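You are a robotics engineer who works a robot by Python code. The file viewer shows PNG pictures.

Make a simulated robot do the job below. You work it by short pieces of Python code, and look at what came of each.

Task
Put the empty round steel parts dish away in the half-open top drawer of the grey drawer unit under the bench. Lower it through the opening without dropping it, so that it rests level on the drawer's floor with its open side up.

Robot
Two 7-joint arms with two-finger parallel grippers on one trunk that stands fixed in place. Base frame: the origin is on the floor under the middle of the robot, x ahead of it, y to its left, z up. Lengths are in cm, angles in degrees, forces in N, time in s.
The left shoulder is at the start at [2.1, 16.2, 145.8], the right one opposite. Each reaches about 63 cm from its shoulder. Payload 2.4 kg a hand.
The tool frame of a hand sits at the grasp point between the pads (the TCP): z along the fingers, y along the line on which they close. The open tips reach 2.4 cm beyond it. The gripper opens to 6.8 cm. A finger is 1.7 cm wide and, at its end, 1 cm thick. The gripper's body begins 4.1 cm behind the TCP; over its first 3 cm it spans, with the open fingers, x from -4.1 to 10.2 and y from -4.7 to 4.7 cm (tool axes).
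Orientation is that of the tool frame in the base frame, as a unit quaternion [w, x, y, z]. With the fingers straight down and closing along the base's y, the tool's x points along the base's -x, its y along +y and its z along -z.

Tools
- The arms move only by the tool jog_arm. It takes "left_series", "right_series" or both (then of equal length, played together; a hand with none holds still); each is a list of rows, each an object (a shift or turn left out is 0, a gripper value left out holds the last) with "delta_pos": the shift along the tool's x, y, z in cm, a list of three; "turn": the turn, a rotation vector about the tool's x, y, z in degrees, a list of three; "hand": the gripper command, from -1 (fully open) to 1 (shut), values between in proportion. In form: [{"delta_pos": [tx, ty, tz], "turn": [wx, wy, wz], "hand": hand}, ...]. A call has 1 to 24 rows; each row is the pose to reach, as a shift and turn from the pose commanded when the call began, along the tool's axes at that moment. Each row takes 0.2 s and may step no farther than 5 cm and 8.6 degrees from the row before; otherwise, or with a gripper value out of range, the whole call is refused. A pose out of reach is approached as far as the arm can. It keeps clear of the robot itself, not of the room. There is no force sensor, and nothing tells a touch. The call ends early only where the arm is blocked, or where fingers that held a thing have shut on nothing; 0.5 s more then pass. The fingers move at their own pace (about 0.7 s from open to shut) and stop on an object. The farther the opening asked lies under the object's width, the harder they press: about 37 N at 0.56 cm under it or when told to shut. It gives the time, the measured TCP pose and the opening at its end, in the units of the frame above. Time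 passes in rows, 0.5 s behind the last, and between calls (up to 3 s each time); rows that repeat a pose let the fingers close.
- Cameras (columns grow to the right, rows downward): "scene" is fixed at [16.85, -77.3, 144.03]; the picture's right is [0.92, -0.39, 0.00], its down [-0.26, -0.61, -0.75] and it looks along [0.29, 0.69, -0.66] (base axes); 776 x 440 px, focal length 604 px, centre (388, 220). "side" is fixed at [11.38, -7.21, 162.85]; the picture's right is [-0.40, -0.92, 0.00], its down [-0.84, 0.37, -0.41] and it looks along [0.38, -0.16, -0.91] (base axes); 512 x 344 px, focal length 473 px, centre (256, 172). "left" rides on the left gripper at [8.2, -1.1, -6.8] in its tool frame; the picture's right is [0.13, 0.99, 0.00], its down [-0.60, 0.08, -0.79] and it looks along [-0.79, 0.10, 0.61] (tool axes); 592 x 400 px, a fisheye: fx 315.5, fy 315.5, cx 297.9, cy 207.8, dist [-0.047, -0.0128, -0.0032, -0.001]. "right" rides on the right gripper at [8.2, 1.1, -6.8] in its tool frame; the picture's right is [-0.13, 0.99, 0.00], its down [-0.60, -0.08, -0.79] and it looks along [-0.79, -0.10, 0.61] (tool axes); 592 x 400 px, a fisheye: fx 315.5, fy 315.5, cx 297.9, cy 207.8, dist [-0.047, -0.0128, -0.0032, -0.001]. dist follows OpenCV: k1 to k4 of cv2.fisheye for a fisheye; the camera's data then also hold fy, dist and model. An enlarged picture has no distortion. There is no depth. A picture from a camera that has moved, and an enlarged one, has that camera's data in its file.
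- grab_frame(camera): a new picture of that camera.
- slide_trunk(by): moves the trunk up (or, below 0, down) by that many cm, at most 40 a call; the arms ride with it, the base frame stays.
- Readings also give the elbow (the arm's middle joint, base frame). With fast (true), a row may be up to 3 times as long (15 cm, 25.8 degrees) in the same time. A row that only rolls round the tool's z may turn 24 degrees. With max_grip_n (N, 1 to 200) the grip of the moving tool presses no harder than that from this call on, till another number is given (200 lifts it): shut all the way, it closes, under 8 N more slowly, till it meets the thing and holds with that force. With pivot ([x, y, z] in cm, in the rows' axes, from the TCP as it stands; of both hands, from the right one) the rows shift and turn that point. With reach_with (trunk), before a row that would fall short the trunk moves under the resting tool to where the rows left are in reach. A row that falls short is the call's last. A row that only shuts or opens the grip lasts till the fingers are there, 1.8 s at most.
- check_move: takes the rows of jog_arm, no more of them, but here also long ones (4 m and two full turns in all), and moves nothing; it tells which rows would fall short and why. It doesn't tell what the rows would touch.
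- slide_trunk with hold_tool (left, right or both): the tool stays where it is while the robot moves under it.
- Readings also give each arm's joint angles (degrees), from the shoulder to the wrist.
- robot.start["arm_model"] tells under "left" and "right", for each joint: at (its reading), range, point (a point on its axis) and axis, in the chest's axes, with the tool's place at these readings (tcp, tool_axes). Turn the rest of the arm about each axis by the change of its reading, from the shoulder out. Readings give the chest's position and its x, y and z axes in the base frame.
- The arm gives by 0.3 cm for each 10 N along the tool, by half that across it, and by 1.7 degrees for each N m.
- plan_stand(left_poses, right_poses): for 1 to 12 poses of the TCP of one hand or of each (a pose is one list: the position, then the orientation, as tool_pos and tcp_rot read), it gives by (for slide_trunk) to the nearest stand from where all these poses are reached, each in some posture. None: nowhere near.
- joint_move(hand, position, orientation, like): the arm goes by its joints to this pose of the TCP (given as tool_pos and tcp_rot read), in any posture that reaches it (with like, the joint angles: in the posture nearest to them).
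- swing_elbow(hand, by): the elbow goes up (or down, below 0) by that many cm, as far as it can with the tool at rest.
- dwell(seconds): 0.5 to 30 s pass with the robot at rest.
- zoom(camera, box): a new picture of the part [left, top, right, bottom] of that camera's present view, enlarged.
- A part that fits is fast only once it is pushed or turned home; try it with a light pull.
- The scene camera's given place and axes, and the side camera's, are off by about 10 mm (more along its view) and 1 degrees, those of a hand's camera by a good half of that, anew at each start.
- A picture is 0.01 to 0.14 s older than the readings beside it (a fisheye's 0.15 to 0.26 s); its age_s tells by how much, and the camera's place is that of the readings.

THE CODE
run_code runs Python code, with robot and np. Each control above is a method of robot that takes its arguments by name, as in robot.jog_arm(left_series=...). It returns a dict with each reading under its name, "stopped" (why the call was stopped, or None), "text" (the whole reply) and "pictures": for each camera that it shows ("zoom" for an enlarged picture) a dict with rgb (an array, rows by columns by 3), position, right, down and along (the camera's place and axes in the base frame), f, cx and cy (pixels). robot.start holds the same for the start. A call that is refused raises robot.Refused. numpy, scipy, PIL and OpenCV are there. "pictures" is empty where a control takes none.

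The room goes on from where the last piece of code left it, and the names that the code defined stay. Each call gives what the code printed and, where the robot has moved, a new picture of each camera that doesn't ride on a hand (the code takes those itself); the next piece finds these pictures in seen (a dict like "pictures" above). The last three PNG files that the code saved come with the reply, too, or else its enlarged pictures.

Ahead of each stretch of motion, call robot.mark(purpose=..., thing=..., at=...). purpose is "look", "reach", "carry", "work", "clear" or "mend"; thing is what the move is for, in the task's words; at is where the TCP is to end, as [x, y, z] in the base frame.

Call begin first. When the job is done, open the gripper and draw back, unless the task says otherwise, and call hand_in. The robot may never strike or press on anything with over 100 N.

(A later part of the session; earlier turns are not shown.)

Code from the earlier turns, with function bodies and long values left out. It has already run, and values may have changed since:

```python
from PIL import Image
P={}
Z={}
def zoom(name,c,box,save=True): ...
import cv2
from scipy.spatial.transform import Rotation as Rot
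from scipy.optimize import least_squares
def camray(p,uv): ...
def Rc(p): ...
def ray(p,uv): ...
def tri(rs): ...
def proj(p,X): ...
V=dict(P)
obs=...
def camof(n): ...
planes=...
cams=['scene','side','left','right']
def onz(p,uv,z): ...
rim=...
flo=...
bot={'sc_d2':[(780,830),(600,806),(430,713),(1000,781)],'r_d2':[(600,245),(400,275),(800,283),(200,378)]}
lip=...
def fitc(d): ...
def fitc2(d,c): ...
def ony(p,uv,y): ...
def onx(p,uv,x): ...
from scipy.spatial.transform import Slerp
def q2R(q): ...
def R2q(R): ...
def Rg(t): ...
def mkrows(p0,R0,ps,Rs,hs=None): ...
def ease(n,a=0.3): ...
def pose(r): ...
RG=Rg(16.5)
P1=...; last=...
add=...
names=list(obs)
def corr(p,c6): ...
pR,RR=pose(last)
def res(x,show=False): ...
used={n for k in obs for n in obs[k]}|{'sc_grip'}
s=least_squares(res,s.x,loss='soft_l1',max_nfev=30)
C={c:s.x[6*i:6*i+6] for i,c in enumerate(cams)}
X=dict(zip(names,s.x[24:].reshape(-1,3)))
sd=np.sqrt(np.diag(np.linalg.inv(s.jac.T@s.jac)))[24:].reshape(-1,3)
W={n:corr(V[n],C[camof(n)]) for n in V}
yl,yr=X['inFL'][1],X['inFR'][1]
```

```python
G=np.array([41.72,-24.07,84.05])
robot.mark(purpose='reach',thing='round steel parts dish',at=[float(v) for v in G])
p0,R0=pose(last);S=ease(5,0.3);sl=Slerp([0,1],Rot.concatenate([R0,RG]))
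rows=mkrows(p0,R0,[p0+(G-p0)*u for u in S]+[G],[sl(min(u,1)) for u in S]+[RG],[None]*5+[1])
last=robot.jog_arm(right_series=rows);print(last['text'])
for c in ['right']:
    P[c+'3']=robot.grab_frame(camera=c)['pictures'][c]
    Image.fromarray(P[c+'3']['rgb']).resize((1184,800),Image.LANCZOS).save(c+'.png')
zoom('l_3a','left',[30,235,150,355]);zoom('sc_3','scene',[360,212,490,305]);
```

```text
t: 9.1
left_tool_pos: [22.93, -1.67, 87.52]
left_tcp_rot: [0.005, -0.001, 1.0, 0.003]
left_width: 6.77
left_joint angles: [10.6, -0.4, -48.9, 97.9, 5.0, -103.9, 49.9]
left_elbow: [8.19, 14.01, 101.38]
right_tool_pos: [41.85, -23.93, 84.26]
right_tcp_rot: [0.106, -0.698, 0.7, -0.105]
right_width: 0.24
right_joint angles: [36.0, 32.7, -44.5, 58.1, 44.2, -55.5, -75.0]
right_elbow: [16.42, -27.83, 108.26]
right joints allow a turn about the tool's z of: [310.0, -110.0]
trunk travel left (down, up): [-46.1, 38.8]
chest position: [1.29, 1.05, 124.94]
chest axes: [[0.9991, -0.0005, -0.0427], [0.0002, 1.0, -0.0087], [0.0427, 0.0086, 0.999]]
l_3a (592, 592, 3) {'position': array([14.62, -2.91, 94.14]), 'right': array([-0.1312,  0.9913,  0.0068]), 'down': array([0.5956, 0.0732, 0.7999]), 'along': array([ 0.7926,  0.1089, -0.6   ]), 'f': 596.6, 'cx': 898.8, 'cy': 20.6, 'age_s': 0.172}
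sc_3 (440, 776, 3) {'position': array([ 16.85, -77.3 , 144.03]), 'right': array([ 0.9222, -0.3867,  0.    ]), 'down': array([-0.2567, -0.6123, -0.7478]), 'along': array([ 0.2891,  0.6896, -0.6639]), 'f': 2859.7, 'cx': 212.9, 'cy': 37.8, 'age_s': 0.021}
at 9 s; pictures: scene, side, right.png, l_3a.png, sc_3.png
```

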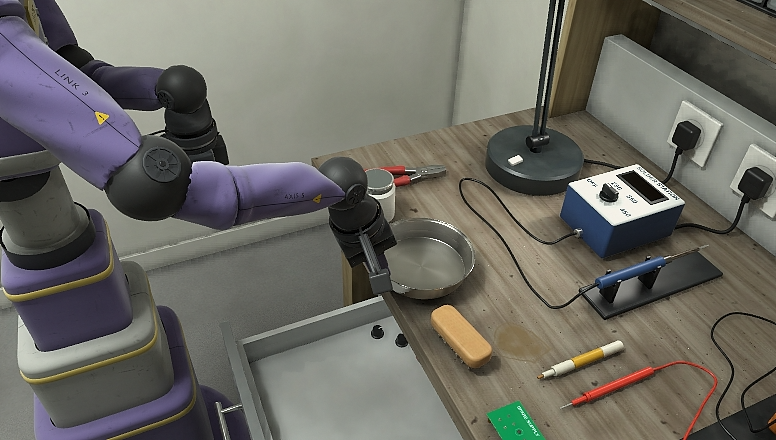

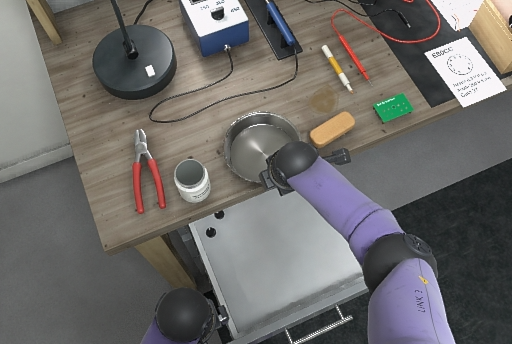

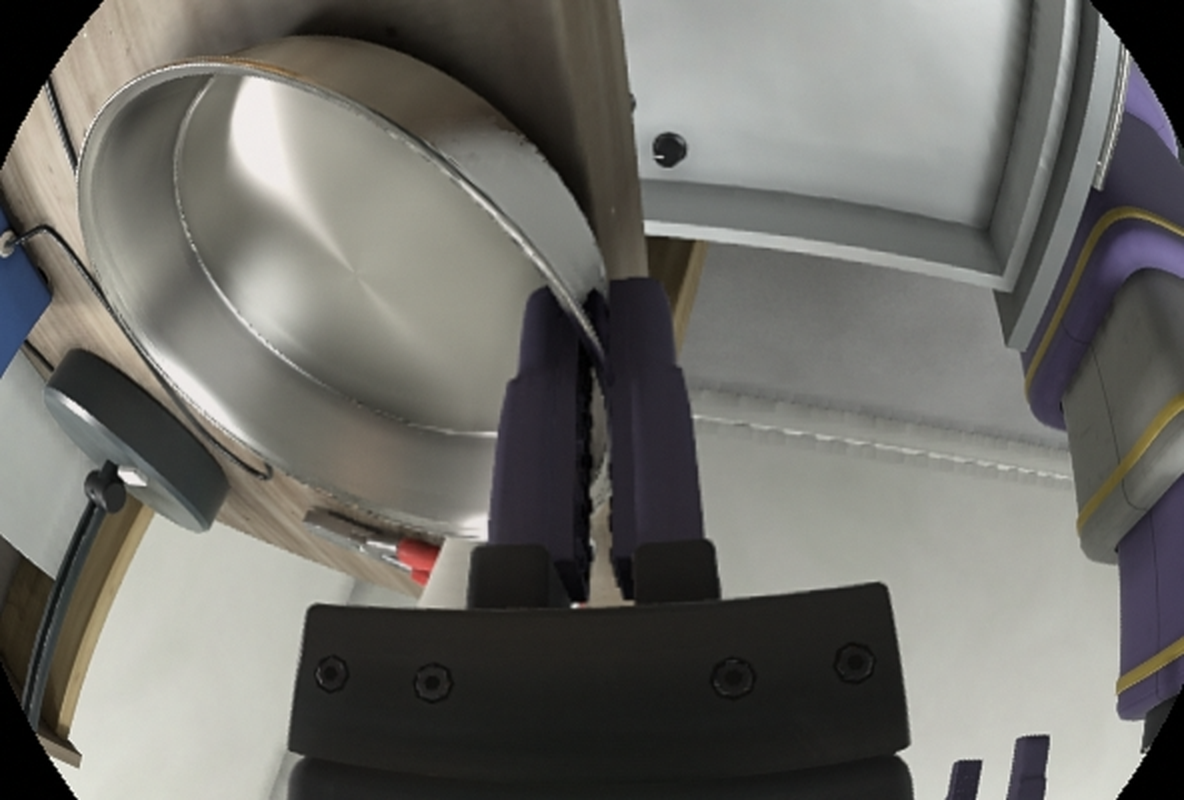

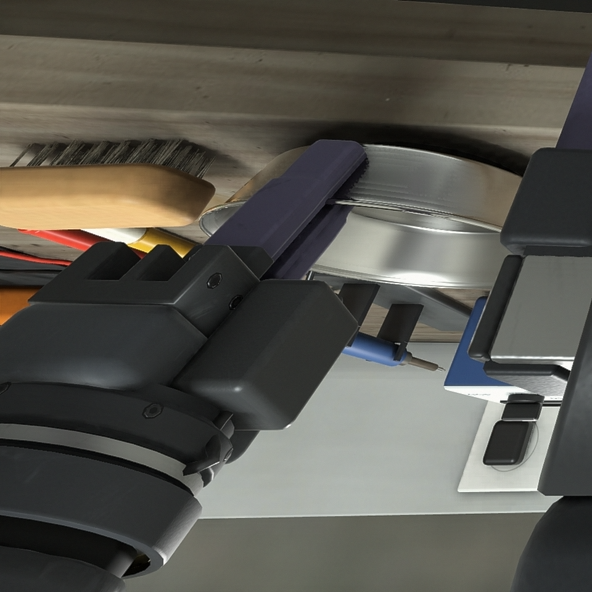

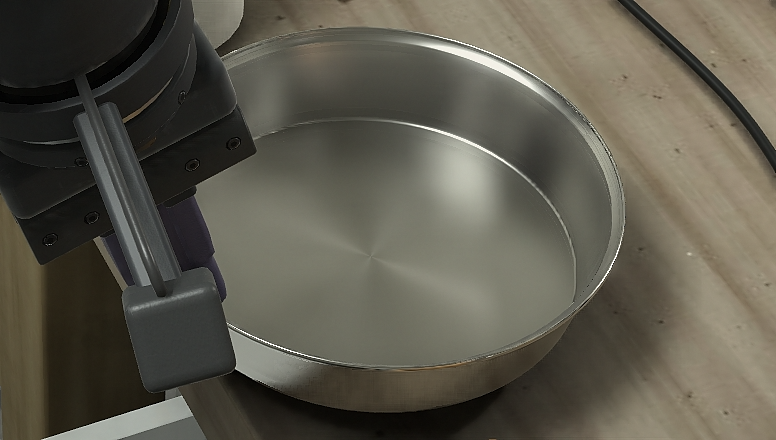

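```python
from scipy.interpolate import BSpline
def path(ctrl,n,a=0.3,k=2):
    ctrl=np.array(ctrl,float);m=len(ctrl);k=min(k,m-1)
    t=np.r_[[0]*k,np.linspace(0,1,m-k+1),[1]*k];b=BSpline(t,ctrl,k)
    u=np.linspace(0,1,1000);c=b(u);L=np.r_[0,np.cumsum(np.linalg.norm(np.diff(c,axis=0),axis=1))]
    S=np.clip(ease(n,a),0,1);return b(np.interp(S*L[-1],L,u)),S
robot.mark(purpose='carry',thing='round steel parts dish',at=[26.4,-23.7,87.5])
p0,R0=G,RG
ps,S=path([p0,p0+[0,0,3.8],[36,-23.9,88],[26.4,-23.7,87.5]],12,0.4)
R1=Rg(19);sl=Slerp([0,1],Rot.concatenate([R0,R1]))
print(ps.round(1))
last=robot.jog_arm(right_series=mkrows(p0,R0,ps,[sl(min(1,u*6)) for u in S]));print(last['text'])
for c in ['left','right']:
    P[c+'4']=robot.grab_frame(camera=c)['pictures'][c]
    Image.fromarray(P[c+'4']['rgb']).resize((1184,800),Image.LANCZOS).save(c+'.png')
zoom('sc_4','scene',[235,220,385,340]);
```

```text
[[ 41.7 -24.1  84.3]
 [ 41.7 -24.1  85.1]
 [ 41.3 -24.1  86.3]
 [ 40.1 -24.   87.6]
 [ 37.8 -24.   87.9]
 [ 35.4 -23.9  87.9]
 [ 32.9 -23.8  87.8]
 [ 30.5 -23.8  87.7]
 [ 28.7 -23.7  87.6]
 [ 27.4 -23.7  87.6]
 [ 26.7 -23.7  87.5]
 [ 26.4 -23.7  87.5]]
t: 11.8
left_tool_pos: [22.97, -1.66, 87.51]
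left_tcp_rot: [0.005, -0.001, 1.0, 0.003]
left_width: 6.77
left_joint angles: [10.7, -0.4, -48.8, 97.9, 5.1, -103.9, 49.8]
left_elbow: [8.19, 14.01, 101.38]
right_tool_pos: [26.45, -23.62, 87.61]
right_tcp_rot: [0.111, -0.697, 0.7, -0.111]
right_width: 0.24
right_joint angles: [1.9, 62.5, -40.0, 114.3, 31.6, -57.2, -40.8]
right_elbow: [4.74, -36.64, 112.09]
right joints allow a turn about the tool's z of: [230.0, -150.0]
trunk travel left (down, up): [-46.1, 38.8]
chest position: [1.3, 1.01, 124.93]
chest axes: [[0.9991, -0.0004, -0.0429], [0.0, 1.0, -0.0084], [0.0429, 0.0083, 0.999]]
sc_4 (440, 776, 3) {'position': array([ 16.85, -77.3 , 144.03]), 'right': array([ 0.9222, -0.3867,  0.    ]), 'down': array([-0.2567, -0.6123, -0.7478]), 'along': array([ 0.2891,  0.6896, -0.6639]), 'f': 2216.3, 'cx': 674.0, 'cy': -0.0, 'age_s': 0.025}
at 12 s; pictures: scene, side, left.png, right.png, sc_4.png
```

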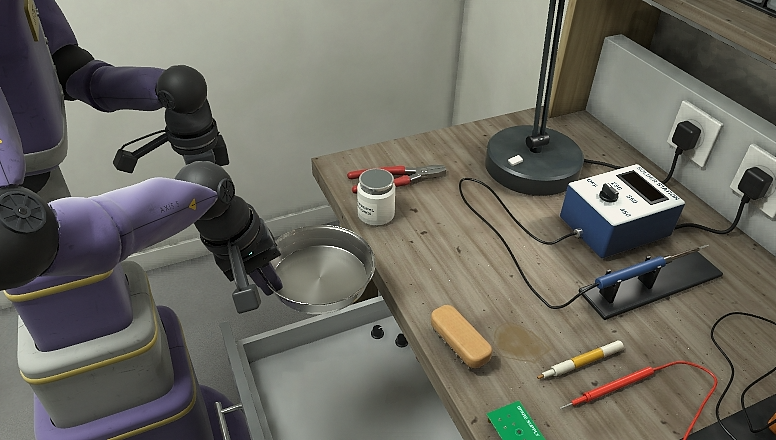

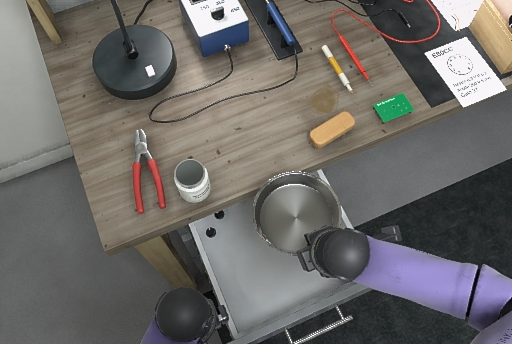

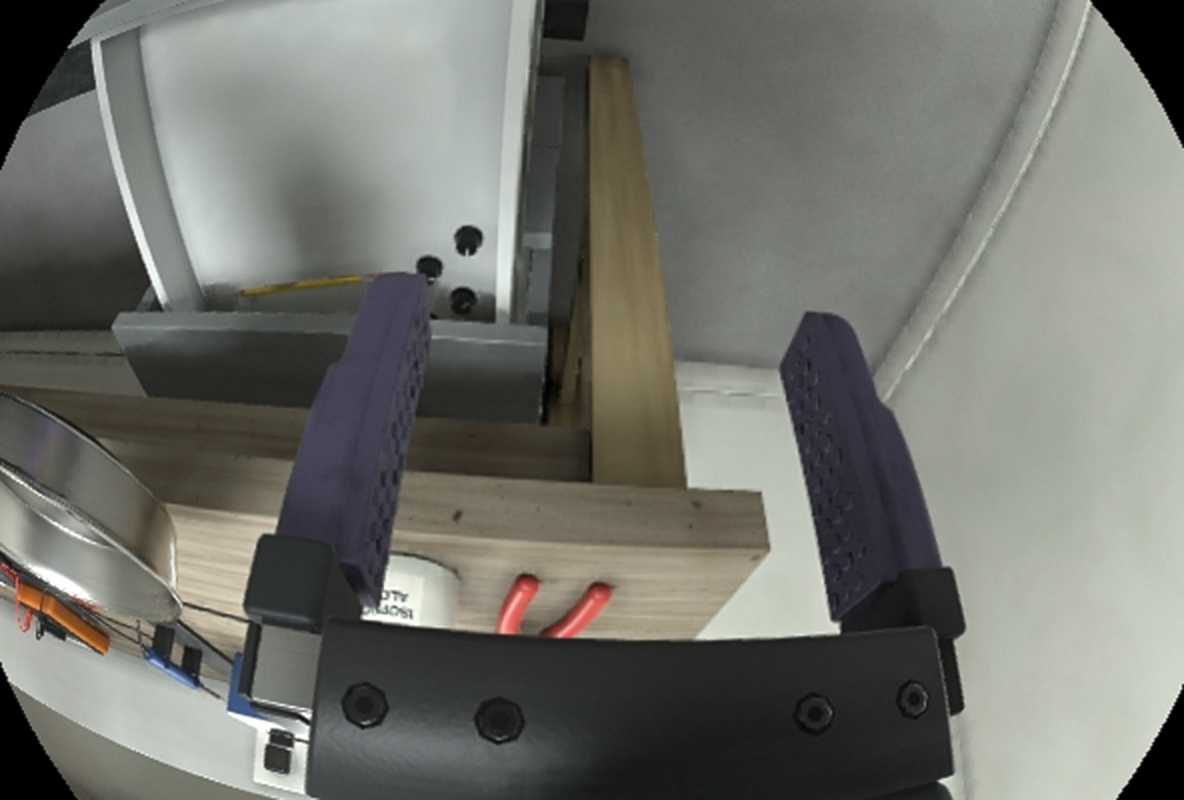

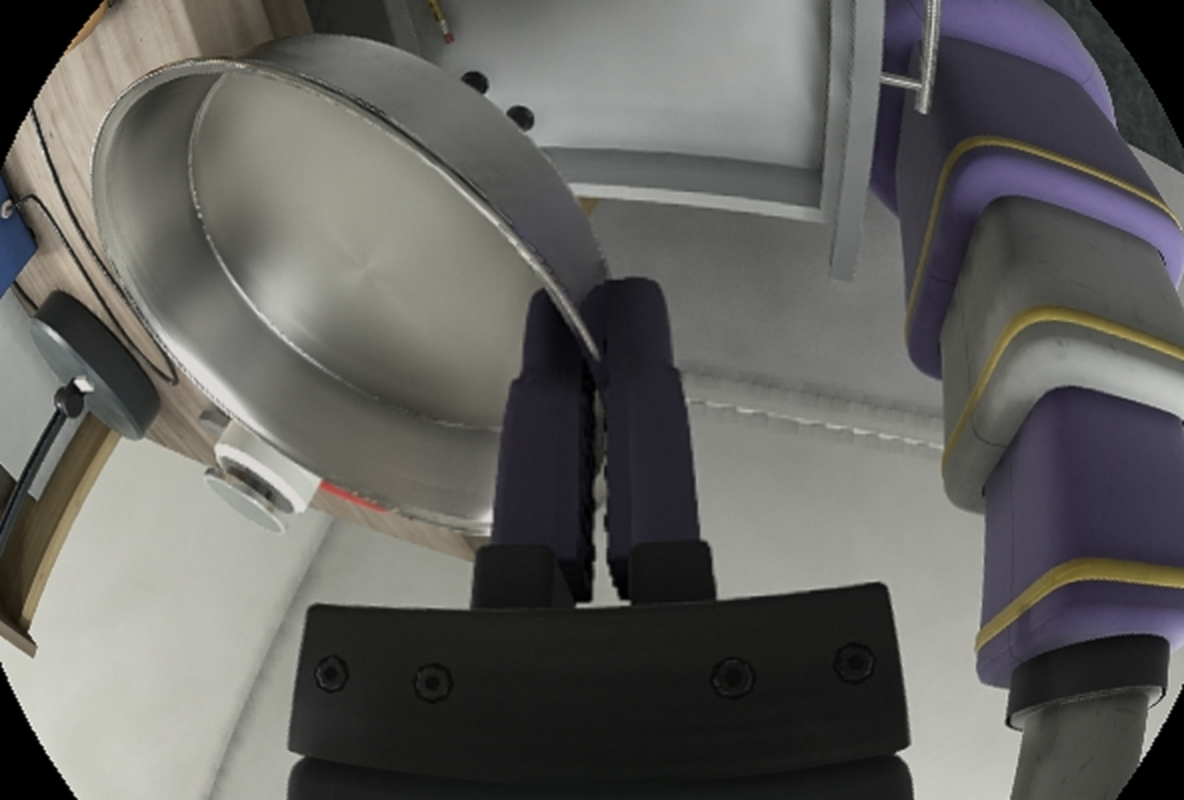

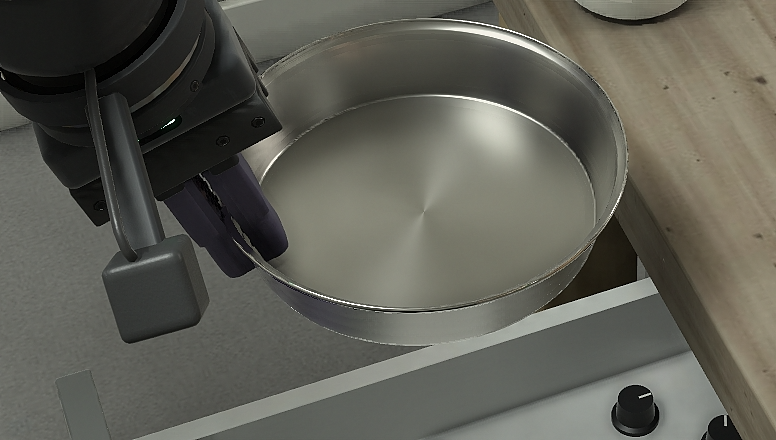

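```python
V.update(Z);V['r_full4']=P['right4'];V['l_full4']=P['left4'];V['r_full3']=P['right3']
W={n:corr(V[n],C[camof(n)]) for n in V}
def h(l):return [(a/2-.25,b/2-.25) for a,b in l]
th=np.linspace(0,2*np.pi,1441)
def circ(x,r,hh):
    R=Rot.from_rotvec(np.radians([x[3],x[4],0]))
    return x[:3]+R.apply(np.c_[r*np.cos(th),r*np.sin(th),0*th+hh])
def dcurve(c,uv):
    uv=np.array(uv,float);i=np.argmin(np.linalg.norm(c[:-1]-uv,axis=1));t=c[i+1]-c[i];t/=np.linalg.norm(t);e=uv-c[i];return t[0]*e[1]-t[1]*e[0]
def fitdish(rimo,floo,cen,x0,free=False,geo=(7.52,3.05,6.36)):
    def f(x):
        g=x[5:] if free else geo
        r=[]
        for d,rr,hh in [(rimo,g[0],g[1]),(floo,g[2],0.03)]:
            for n in d:
                c=proj(W[n],circ(x,rr,hh));r+=[dcurve(c,uv) for uv in d[n]]
        for n in cen:r+=list(proj(W[n],x[:3])[0]-cen[n])
        return r
    s=least_squares(f,np.r_[x0,geo] if free else x0,loss='soft_l1',diff_step=None);return s.x,np.std(s.fun)
rim0={n:[(a/2,b/2) for a,b in rim[n]] for n in rim};flo0={n:[(a/2,b/2) for a,b in flo[n]] for n in flo}
xb,e=fitdish(rim0,flo0,obs['dishc'],[49,-24,81.2,0.1,0.1],True);print('bench',xb.round(2),e)
rim4={'r_full4':h([(92,180),(205,57),(400,133),(500,222),(150,331),(300,476),(450,532)]),'sc_4':[(420,17),(628,160),(400,313),(300,50),(550,48),(550,274),(300,290)]}
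flo4={'r_full4':h([(190,160),(250,303),(320,366),(470,426)]),'sc_4':[(430,95),(595,205),(320,123),(530,119)]}
cen4={'r_full4':h([(362,265)])[0],'sc_4':(423,212),'side':(296.5,216.5)}
xd,e=fitdish(rim4,flo4,cen4,[33.5,-23.7,84.5,0.1,0.1],geo=xb[5:]);print('hand',xd.round(2),e)
p,R=pose(last);a=R.apply([0,0,1]);print('tool tilt',np.degrees(np.arctan2(a[0],-a[2])),np.degrees(np.arctan2(a[1],-a[2])),'offset',xd[:3]-p)
print('far edge',circ(xd,xb[5],xb[6])[:,0].max())
print('cam box',tri([ray(W['sc_4'],(155,290)),ray(W['side'],(391,233))]))
zoom('l_4','left',[0,180,110,320]);
```

```text
bench [ 4.899e+01 -2.406e+01  8.116e+01  2.000e-02 -4.000e-01  7.540e+00
  3.040e+00  6.360e+00] 1.950610943699211
hand [ 33.52 -23.61  84.61  -0.15   0.94] 1.3066720079748593
tool tilt 18.058884650962003 -0.040118068561726464 offset [ 7.07190217  0.01285194 -3.00116215]
far edge 41.109563361876425
cam box (array([ 22.58784984, -33.198675  ,  95.2680039 ]), [0.11, 0.11])
l_4 (592, 592, 3) {'position': array([14.66, -2.9 , 94.14]), 'right': array([-0.1314,  0.9913,  0.0068]), 'down': array([0.5959, 0.0734, 0.7997]), 'along': array([ 0.7923,  0.1091, -0.6004]), 'f': 516.6, 'cx': 952.1, 'cy': 155.3, 'age_s': 0.176}
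at 12 s; pictures: l_4.png
```

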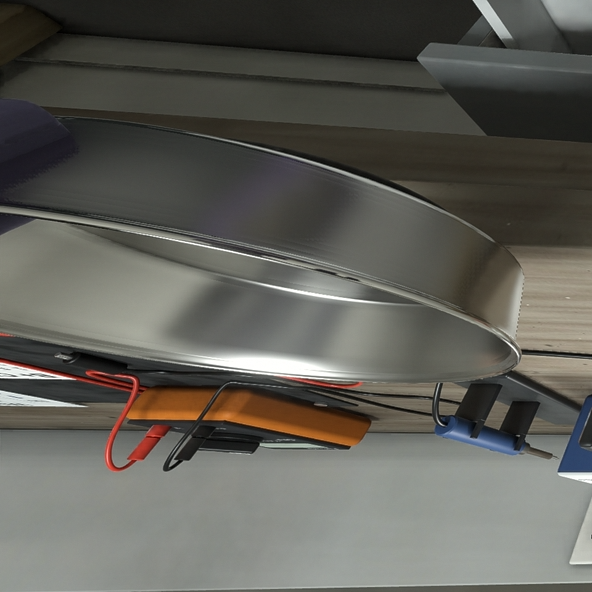

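```python
for nm,a,b,c in [('grey far-front',(944,470),(1059,478),(1037,358)),('purple far-front',(907,338),(1006,345),(976,232))]:
    print(nm,tri([ray(W['r_full4'],h([a])[0]),ray(W['r_full2'],h([b])[0]),ray(W['r_full1'],h([c])[0])]))
p0,R0=pose(last);RP=Rg(20)
print(robot.check_move(right_series=mkrows(p0,R0,[[30,-23.6,62+20],[31.2,-23.6,57+20],[31.2,-23.6,52.5+20]],[RP]*3))['text'])
```

```text
grey far-front (array([ 4.17251418, 18.87369548, 58.69483308]), [2.38, 1.0, 2.4])
purple far-front (array([11.89551237, 12.55101004, 46.33862789]), [0.05, 0.25, 0.2])
every row is in reach
at 12 s; pictures: scene, side
```

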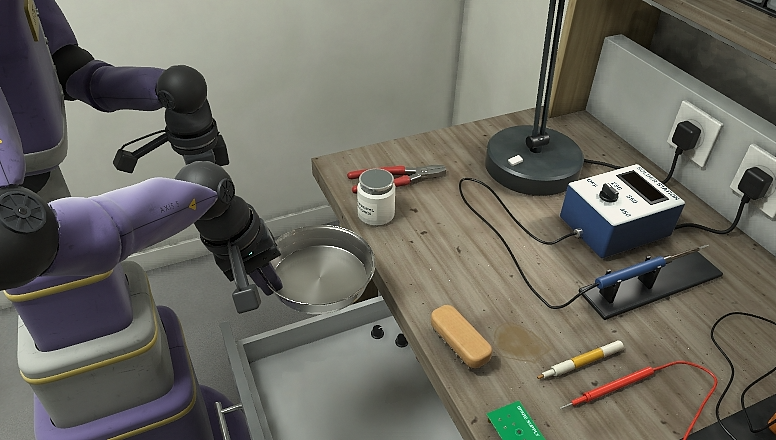

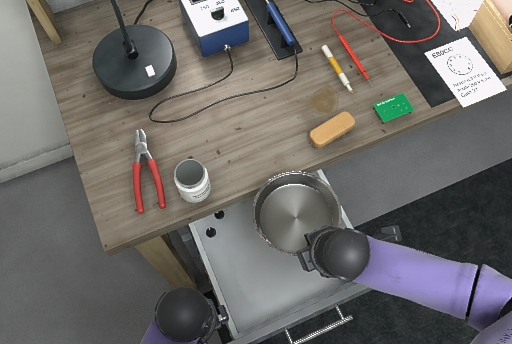

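```python
robot.mark(purpose='carry',thing='round steel parts dish',at=[31.2,-23.6,52.9])
last=robot.slide_trunk(by=-20);print(last['text'])
for c in ['left','right']:
    P[c+'5']=robot.grab_frame(camera=c)['pictures'][c]
    Image.fromarray(P[c+'5']['rgb']).resize((1184,800),Image.LANCZOS).save(c+'.png')
zoom('r_5','right',[270,60,490,230]);
```

```text
t: 14.8
left_tool_pos: [22.97, -1.77, 67.56]
left_tcp_rot: [0.005, -0.001, 1.0, 0.003]
left_width: 6.77
left_joint angles: [11.6, 0.7, -50.1, 103.5, 2.2, -105.6, 50.7]
left_elbow: [8.66, 14.18, 80.86]
right_tool_pos: [26.4, -23.43, 67.71]
right_tcp_rot: [0.116, -0.697, 0.698, -0.115]
right_width: 0.24
right_joint angles: [3.3, 67.2, -42.0, 119.7, 26.3, -54.5, -33.5]
right_elbow: [6.42, -37.5, 93.55]
trunk travel left (down, up): [-26.1, 58.8]
chest position: [3.71, 0.76, 104.85]
chest axes: [[0.99, -0.0012, -0.1413], [0.0, 1.0, -0.0083], [0.1413, 0.0082, 0.9899]]
r_5 (592, 592, 3) {'position': array([ 23.25, -31.95,  73.48]), 'right': array([-0.9388,  0.1316, -0.3184]), 'down': array([-0.1793,  0.6023,  0.7778]), 'along': array([ 0.294 ,  0.7874, -0.5419]), 'f': 652.1, 'cx': 63.0, 'cy': 472.2, 'age_s': 0.258}
at 15 s; pictures: scene, side, left.png, right.png, r_5.png
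```

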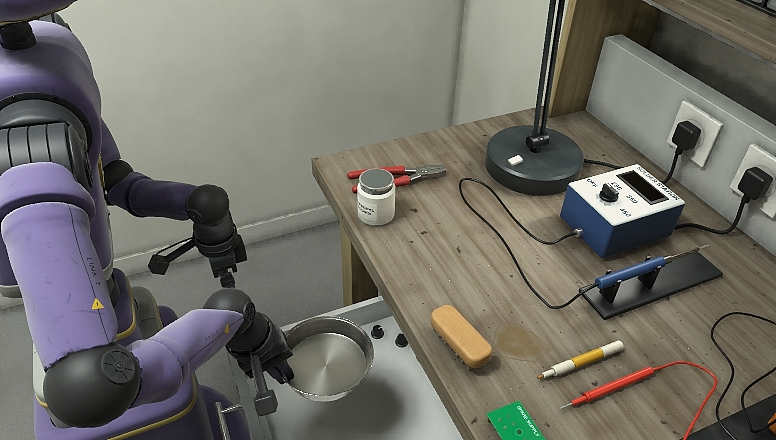

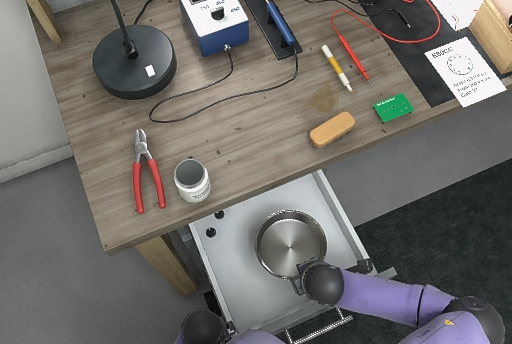

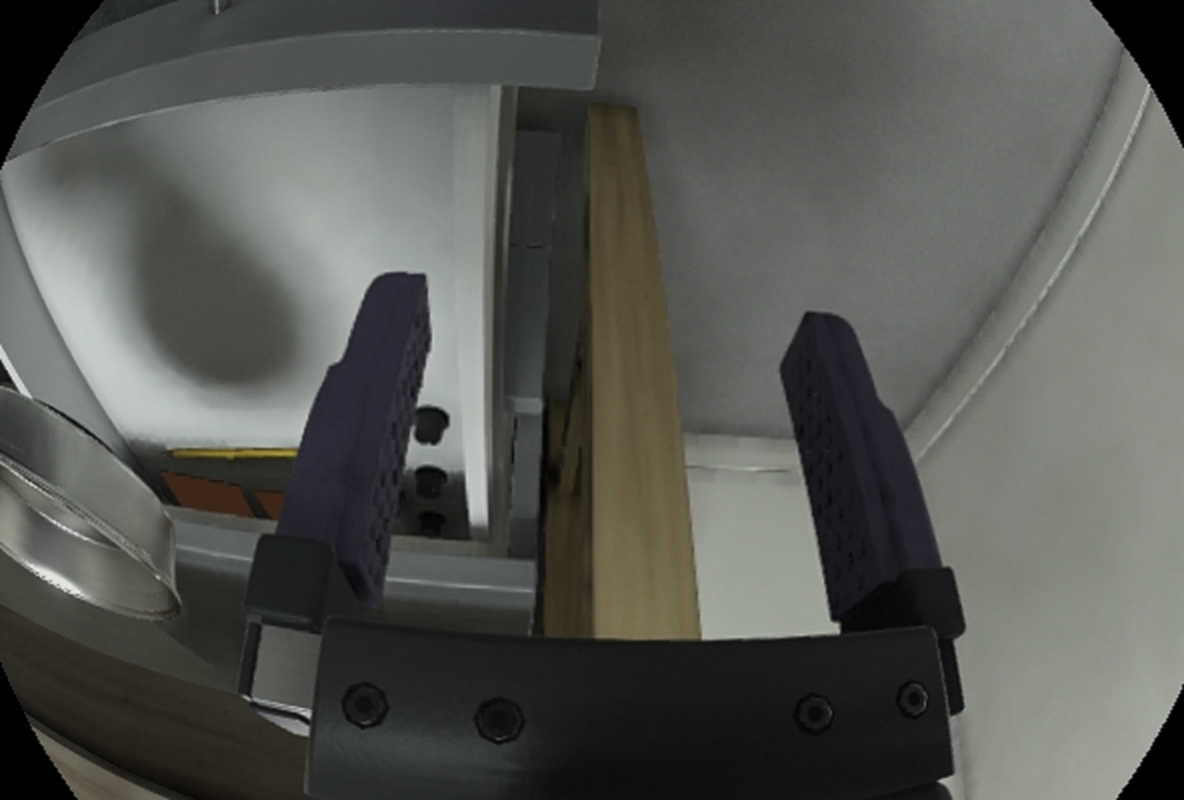

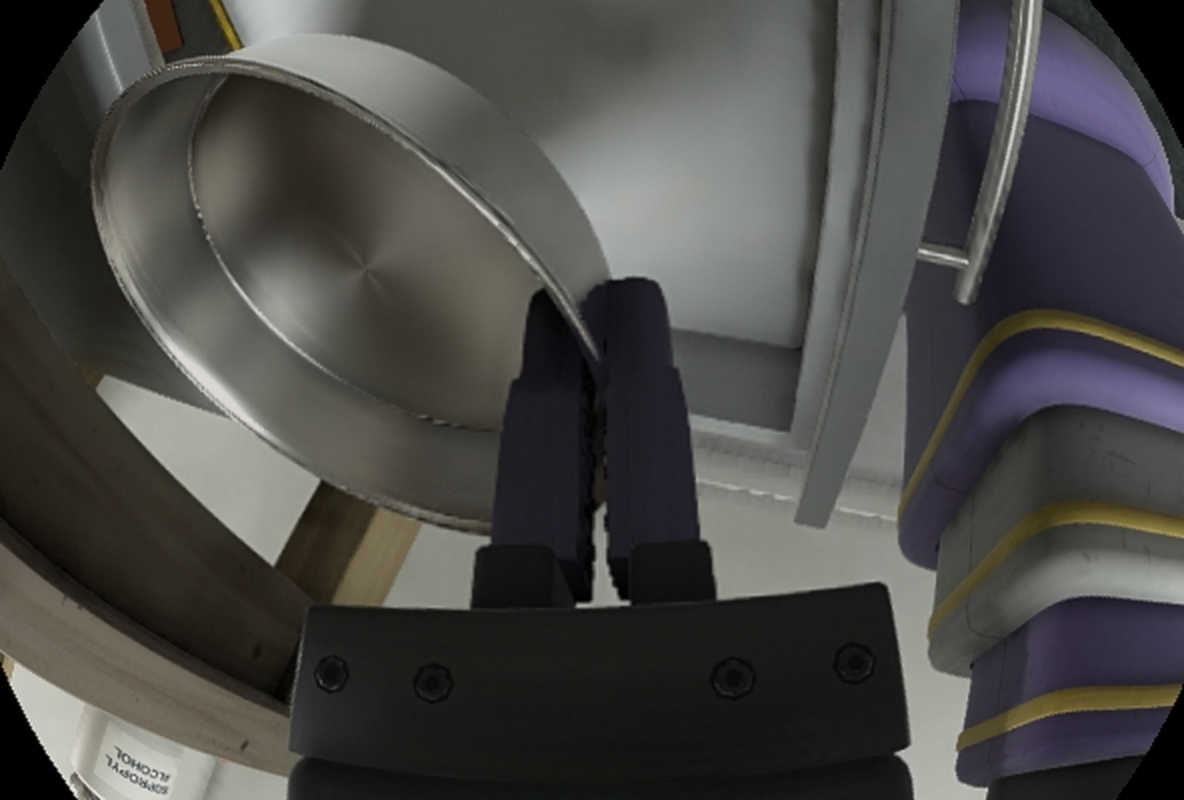

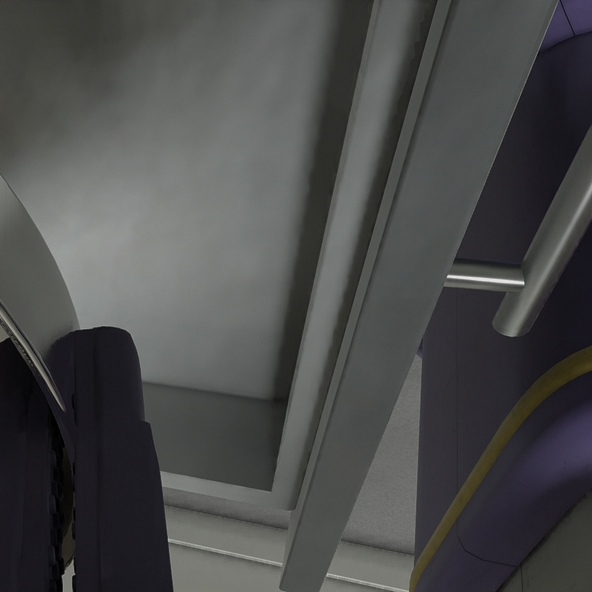

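```python
V.update(Z);V['r_full5']=P['right5'];V['l_full5']=P['left5']
add={'inFL':{'r_5':(272,491),'r_full4':h([(821,208)])[0]},'panLo':{'l_full5':h([(601,39)])[0],'r_full5':h([(826,527)])[0]},'panLi':{'l_full5':h([(596,90)])[0],'r_full5':h([(797,522)])[0]},'knob1':{'l_full5':h([(430,435)])[0]},'unitL':{'l_full5':h([(534,592)])[0]}}
for k in add: obs[k].update(add[k])
used={n for k in obs for n in obs[k]}|{'sc_grip'}
s=least_squares(res,s.x)
res(s.x,True);C={c:s.x[6*i:6*i+6] for i,c in enumerate(cams)};X=dict(zip(names,s.x[24:].reshape(-1,3)))
for k in ['dishc','corner','sp1','stain','inFL','inFR','panLi','knob1','eraser','unitL']:print(k,X[k].round(2))
W={n:corr(V[n],C[camof(n)]) for n in V}
yl,yr=X['inFL'][1],X['inFR'][1]
for n,uv,y in [('sc_dr',(330,163),yl),('r_2b',(100,469),yl),('r_5',(143,382),yl),('r_5',(274,401),yl),('l_2b',(395,543),yr),('l_full5',(35,178),yr)]:print('floor',n,ony(W[n],uv,y).round(2))
p0,R0=pose(last)
print(robot.check_move(right_series=mkrows(p0,R0,[[30,-23.5,62],[31.2,-23.5,57],[31.2,-23.5,52.5]],[RP]*3))['text'])
```

```text
inFR l_dr [-2.7 -0.2]
eraser r_b3 [-0.8 -2.6]
eraser sc_dr [ 2.2 -2.8]
dishc [ 48.97 -24.1   81.22]
corner [43.2   9.93 79.91]
sp1 [44.33 -3.94 80.01]
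stain [ 54.31 -10.85  79.99]
inFL [23.03 -6.44 54.58]
inFR [ 22.95 -39.74  54.57]
panLi [21.74 -2.19 57.25]
knob1 [48.43 -9.64 50.41]
eraser [ 53.2  -17.85  49.17]
unitL [50.38 -2.21 59.76]
floor sc_dr [37.32 -6.44 48.89]
floor r_2b [36.84 -6.44 49.1 ]
floor r_5 [30.67 -6.44 48.99]
floor r_5 [23.74 -6.44 48.96]
floor l_2b [ 57.43 -39.74  49.08]
floor l_full5 [ 43.44 -39.74  49.41]
every row is in reach
at 15 s; pictures: scene, side
```

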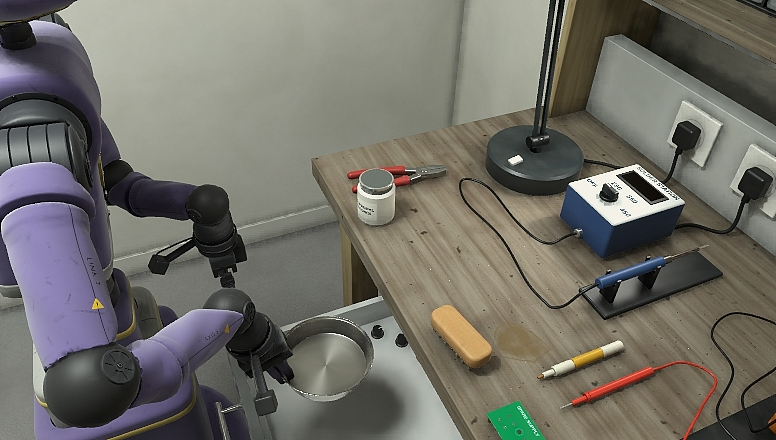

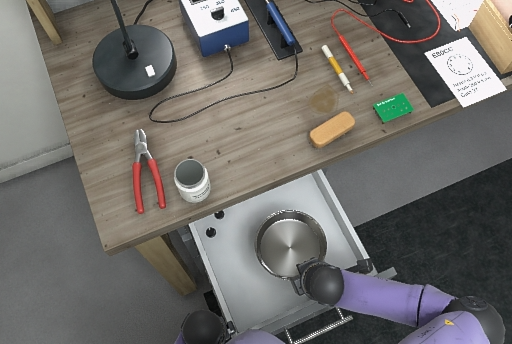

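```python
T=np.array([31.2,-23.5,52.95]);RP=Rg(19.5)
robot.mark(purpose='carry',thing='round steel parts dish',at=[float(v) for v in T])
ps,S=path([p0,[31.2,-23.5,61],[31.2,-23.5,57],T],13,0.45)
sl=Slerp([0,1],Rot.concatenate([R0,RP]));print(ps.round(2))
last=robot.jog_arm(right_series=mkrows(p0,R0,ps,[sl(min(1,u*2)) for u in S]));print(last['text'])
for c in ['left','right']:
    P[c+'6']=robot.grab_frame(camera=c)['pictures'][c]
Image.fromarray(P['right6']['rgb']).resize((1184,800),Image.LANCZOS).save('right.png')
zoom('l_6','left',[20,70,190,220]);zoom('sc_6','scene',[280,330,430,440]);
```

```text
[[ 26.51 -23.43  67.55]
 [ 26.85 -23.44  67.08]
 [ 27.4  -23.44  66.29]
 [ 28.15 -23.46  65.18]
 [ 29.09 -23.47  63.72]
 [ 30.15 -23.48  61.9 ]
 [ 31.05 -23.5   59.84]
 [ 31.2  -23.5   57.75]
 [ 31.2  -23.5   56.02]
 [ 31.2  -23.5   54.68]
 [ 31.2  -23.5   53.72]
 [ 31.2  -23.5   53.14]
 [ 31.2  -23.5   52.95]]
t: 17.7
left_tool_pos: [22.92, -1.57, 67.48]
left_tcp_rot: [0.005, -0.001, 1.0, 0.003]
left_width: 6.77
left_joint angles: [11.6, 0.7, -50.1, 103.3, 2.2, -105.4, 50.7]
left_elbow: [8.66, 14.18, 80.86]
right_tool_pos: [31.12, -23.59, 53.13]
right_tcp_rot: [0.123, -0.696, 0.697, -0.12]
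right_width: 0.24
right_joint angles: [18.9, 36.0, -52.3, 62.1, 28.6, -29.8, -55.5]
right_elbow: [10.94, -28.62, 84.53]
right joints allow a turn about the tool's z of: [360.0, -220.0]
trunk travel left (down, up): [-26.1, 58.8]
chest position: [3.55, 0.98, 104.95]
chest axes: [[0.9901, -0.0014, -0.1404], [0.0002, 1.0, -0.009], [0.1404, 0.0089, 0.9901]]
l_6 (592, 592, 3) {'position': array([14.59, -2.75, 74.18]), 'right': array([-0.1288,  0.9917,  0.005 ]), 'down': array([0.5964, 0.0734, 0.7993]), 'along': array([ 0.7923,  0.1059, -0.6009]), 'f': 471.8, 'cx': 760.8, 'cy': 470.5, 'age_s': 0.168}
sc_6 (440, 776, 3) {'position': array([ 16.85, -77.3 , 144.03]), 'right': array([ 0.9222, -0.3867,  0.    ]), 'down': array([-0.2567, -0.6123, -0.7478]), 'along': array([ 0.2891,  0.6896, -0.6639]), 'f': 2417.8, 'cx': 520.0, 'cy': -440.0, 'age_s': 0.05}
at 18 s; pictures: scene, side, right.png, l_6.png, sc_6.png
```

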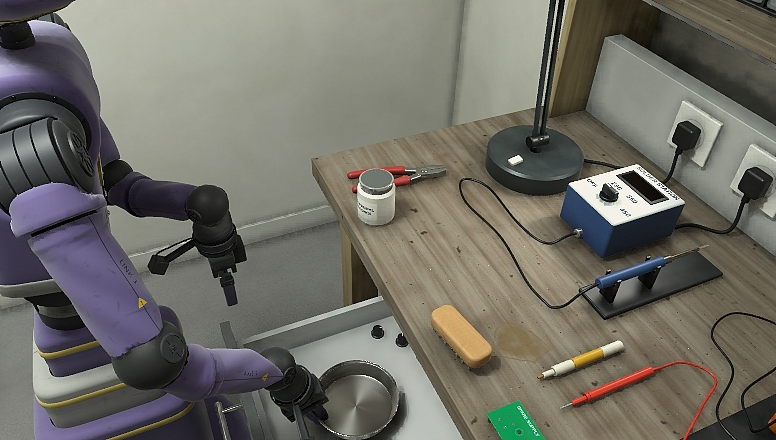

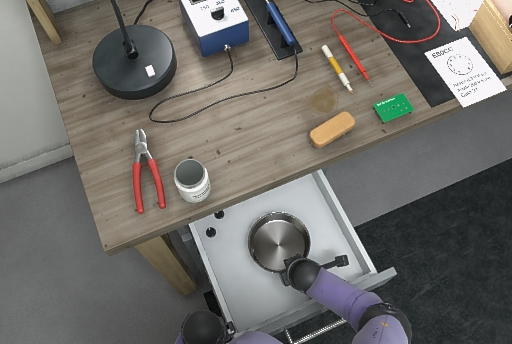

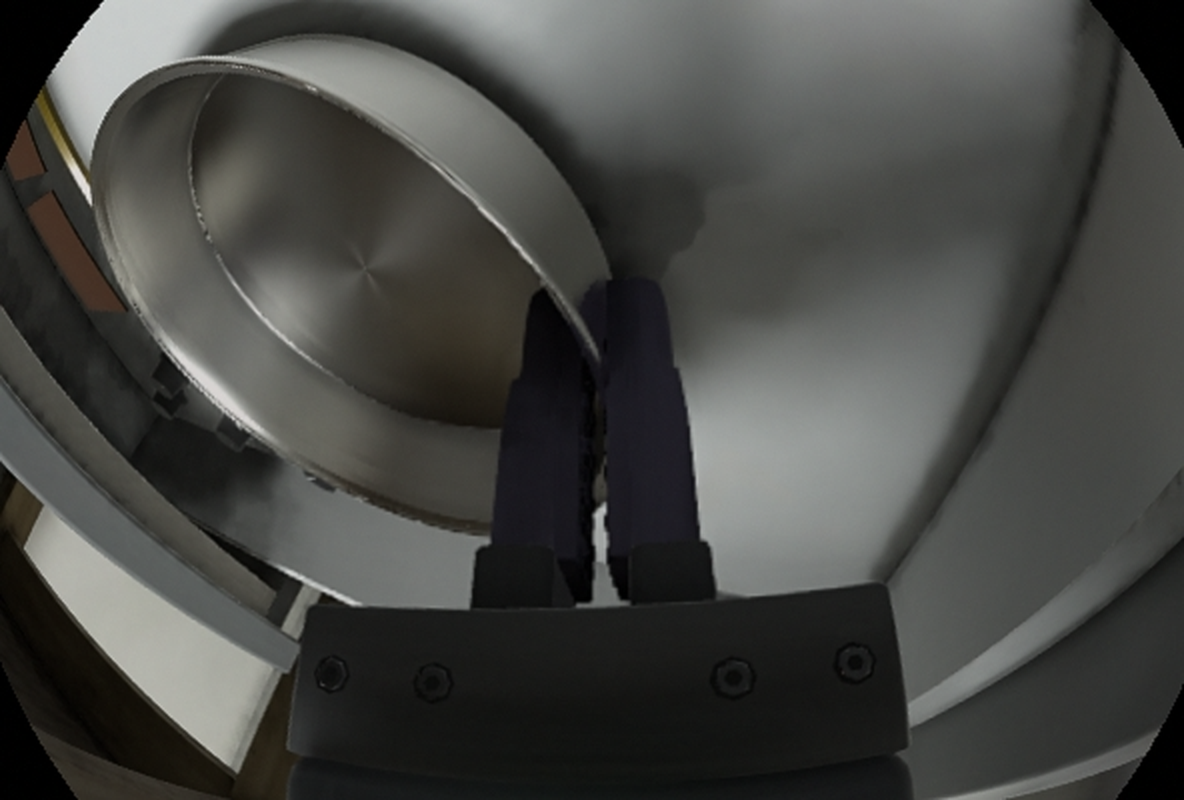

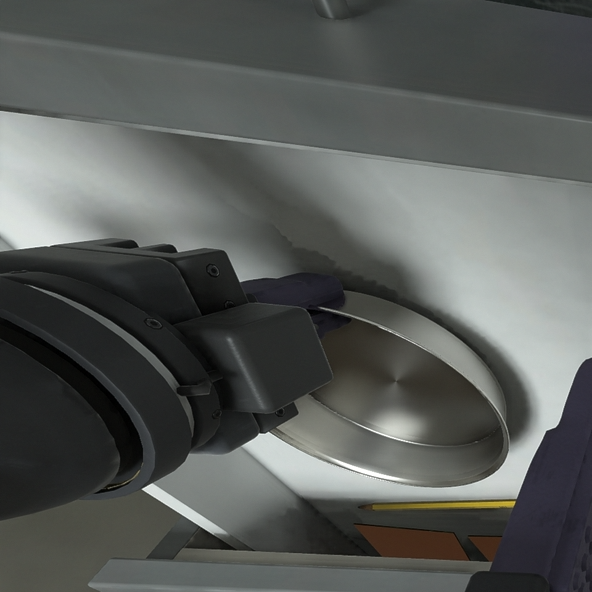

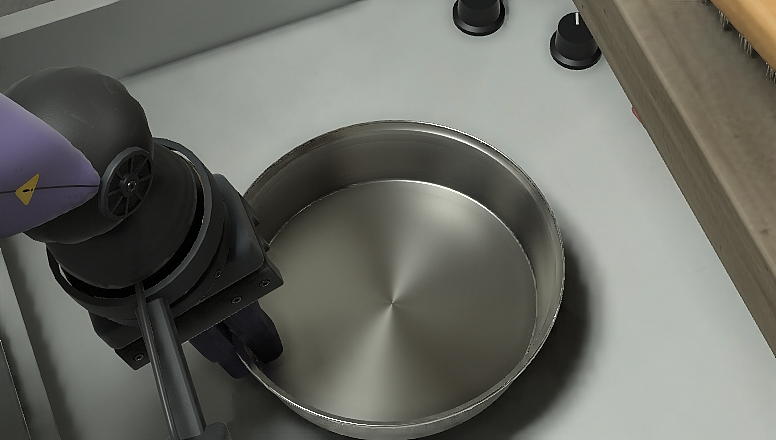

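```python
V.update(Z);V['r_full6']=P['right6']
W={n:corr(V[n],C[camof(n)]) for n in V}
print(tri([ray(W['sc_6'],(392,302)),ray(W['l_6'],(395,383)),ray(W['r_full6'],h([(364,267)])[0])]))
rim6={'r_full6':rim4['r_full4'],'sc_6':[(395,120),(565,265),(390,426)],'l_6':[(510,440),(440,487),(430,346)]}
flo6={'r_full6':flo4['r_full4'],'sc_6':[(395,180),(536,295)],'l_6':[(440,446)]}
xd,e=fitdish(rim6,flo6,{'sc_6':(392,302),'l_6':(395,383),'r_full6':h([(364,267)])[0]},[38.2,-23.6,50.2,0.1,0.1],geo=xb[5:]);print(xd.round(2),e)
p,R=pose(last);a=R.apply([0,0,1]);print('tool tilt',np.degrees(np.arctan2(a[0],-a[2])))
```

```text
(array([ 38.31563355, -23.79945407,  50.43941694]), [0.05, 0.08, 0.04])
[ 38.28 -23.77  50.37  -0.22  -0.72] 1.6699498395824617
tool tilt 19.790865618920154
at 18 s; pictures: none, as the robot has not moved
```

```python
p0,R0=pose(last)
robot.mark(purpose='carry',thing='round steel parts dish',at=[float(v) for v in p0+[0,0,-0.35]])
last=robot.jog_arm(right_series=mkrows(p0,R0,[p0+[0,0,-0.2],p0+[0,0,-0.35]],[R0,R0]));print(last['text'])
P['right7']=robot.grab_frame(camera='right')['pictures']['right']
Image.fromarray(P['right7']['rgb']).resize((1184,800),Image.LANCZOS).save('right.png')
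zoom('l_7','left',[20,70,190,220]);zoom('sc_7','scene',[280,330,430,440]);
p,R=pose(last);a=R.apply([0,0,1]);print('tool tilt',np.degrees(np.arctan2(a[0],-a[2])))
def shift(a,b,box,m=10):
    l,t,r,bb=box;A=cv2.cvtColor(a,cv2.COLOR_RGB2GRAY);B=cv2.cvtColor(b,cv2.COLOR_RGB2GRAY)
    up=lambda i:cv2.resize(i,None,fx=4,fy=4,interpolation=cv2.INTER_CUBIC)
    M=cv2.matchTemplate(up(B[t-m:bb+m,l-m:r+m]),up(A[t:bb,l:r]),cv2.TM_CCOEFF_NORMED);_,v,_,loc=cv2.minMaxLoc(M);return np.array(loc)/4-m,round(v,2)
for nm,b in [('gripper',(215,265,280,325)),('centre',(372,282,412,322)),('far rim',(500,160,570,280)),('top rim',(330,112,460,135))]:print(nm,shift(Z['sc_6']['rgb'],Z['sc_7']['rgb'],b))
print(proj(W['sc_6'],np.array([[38.3,-23.8,50.4],[38.3,-23.8,50.05]])))
```

```text
t: 18.3
left_tool_pos: [22.94, -1.58, 67.46]
left_tcp_rot: [0.005, -0.001, 1.0, 0.003]
left_width: 6.77
left_joint angles: [11.7, 0.6, -50.0, 103.1, 2.3, -105.4, 50.6]
left_elbow: [8.74, 14.43, 80.62]
right_tool_pos: [31.11, -23.59, 53.09]
right_tcp_rot: [0.127, -0.696, 0.696, -0.123]
right_width: 0.24
right_joint angles: [18.7, 35.9, -52.1, 61.9, 28.1, -29.2, -55.2]
right_elbow: [11.05, -28.39, 84.58]
right joints allow a turn about the tool's z of: [360.0, -220.0]
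trunk travel left (down, up): [-26.1, 58.8]
chest position: [3.5, 1.01, 104.94]
chest axes: [[0.9902, -0.0014, -0.14], [0.0001, 1.0, -0.0093], [0.14, 0.0092, 0.9901]]
l_7 (592, 592, 3) {'position': array([14.62, -2.76, 74.18]), 'right': array([-0.129 ,  0.9917,  0.005 ]), 'down': array([0.5966, 0.0736, 0.7992]), 'along': array([ 0.7921,  0.106 , -0.6011]), 'f': 471.8, 'cx': 760.8, 'cy': 470.5, 'age_s': 0.186}
sc_7 (440, 776, 3) {'position': array([ 16.85, -77.3 , 144.03]), 'right': array([ 0.9222, -0.3867,  0.    ]), 'down': array([-0.2567, -0.6123, -0.7478]), 'along': array([ 0.2891,  0.6896, -0.6639]), 'f': 2417.8, 'cx': 520.0, 'cy': -440.0, 'age_s': 0.035}
tool tilt 20.36345051394307
gripper (array([-0.5,  0.5]), 0.96)
centre (array([ 0.5, -1. ]), 0.99)
far rim (array([ 0.25, -1.  ]), 0.98)
top rim (array([ 0.25, -1.  ]), 0.99)
[[392.6145638  302.17725377]
 [392.71870215 306.56331281]]
at 18 s; pictures: scene, side, right.png, l_7.png, sc_7.png
```

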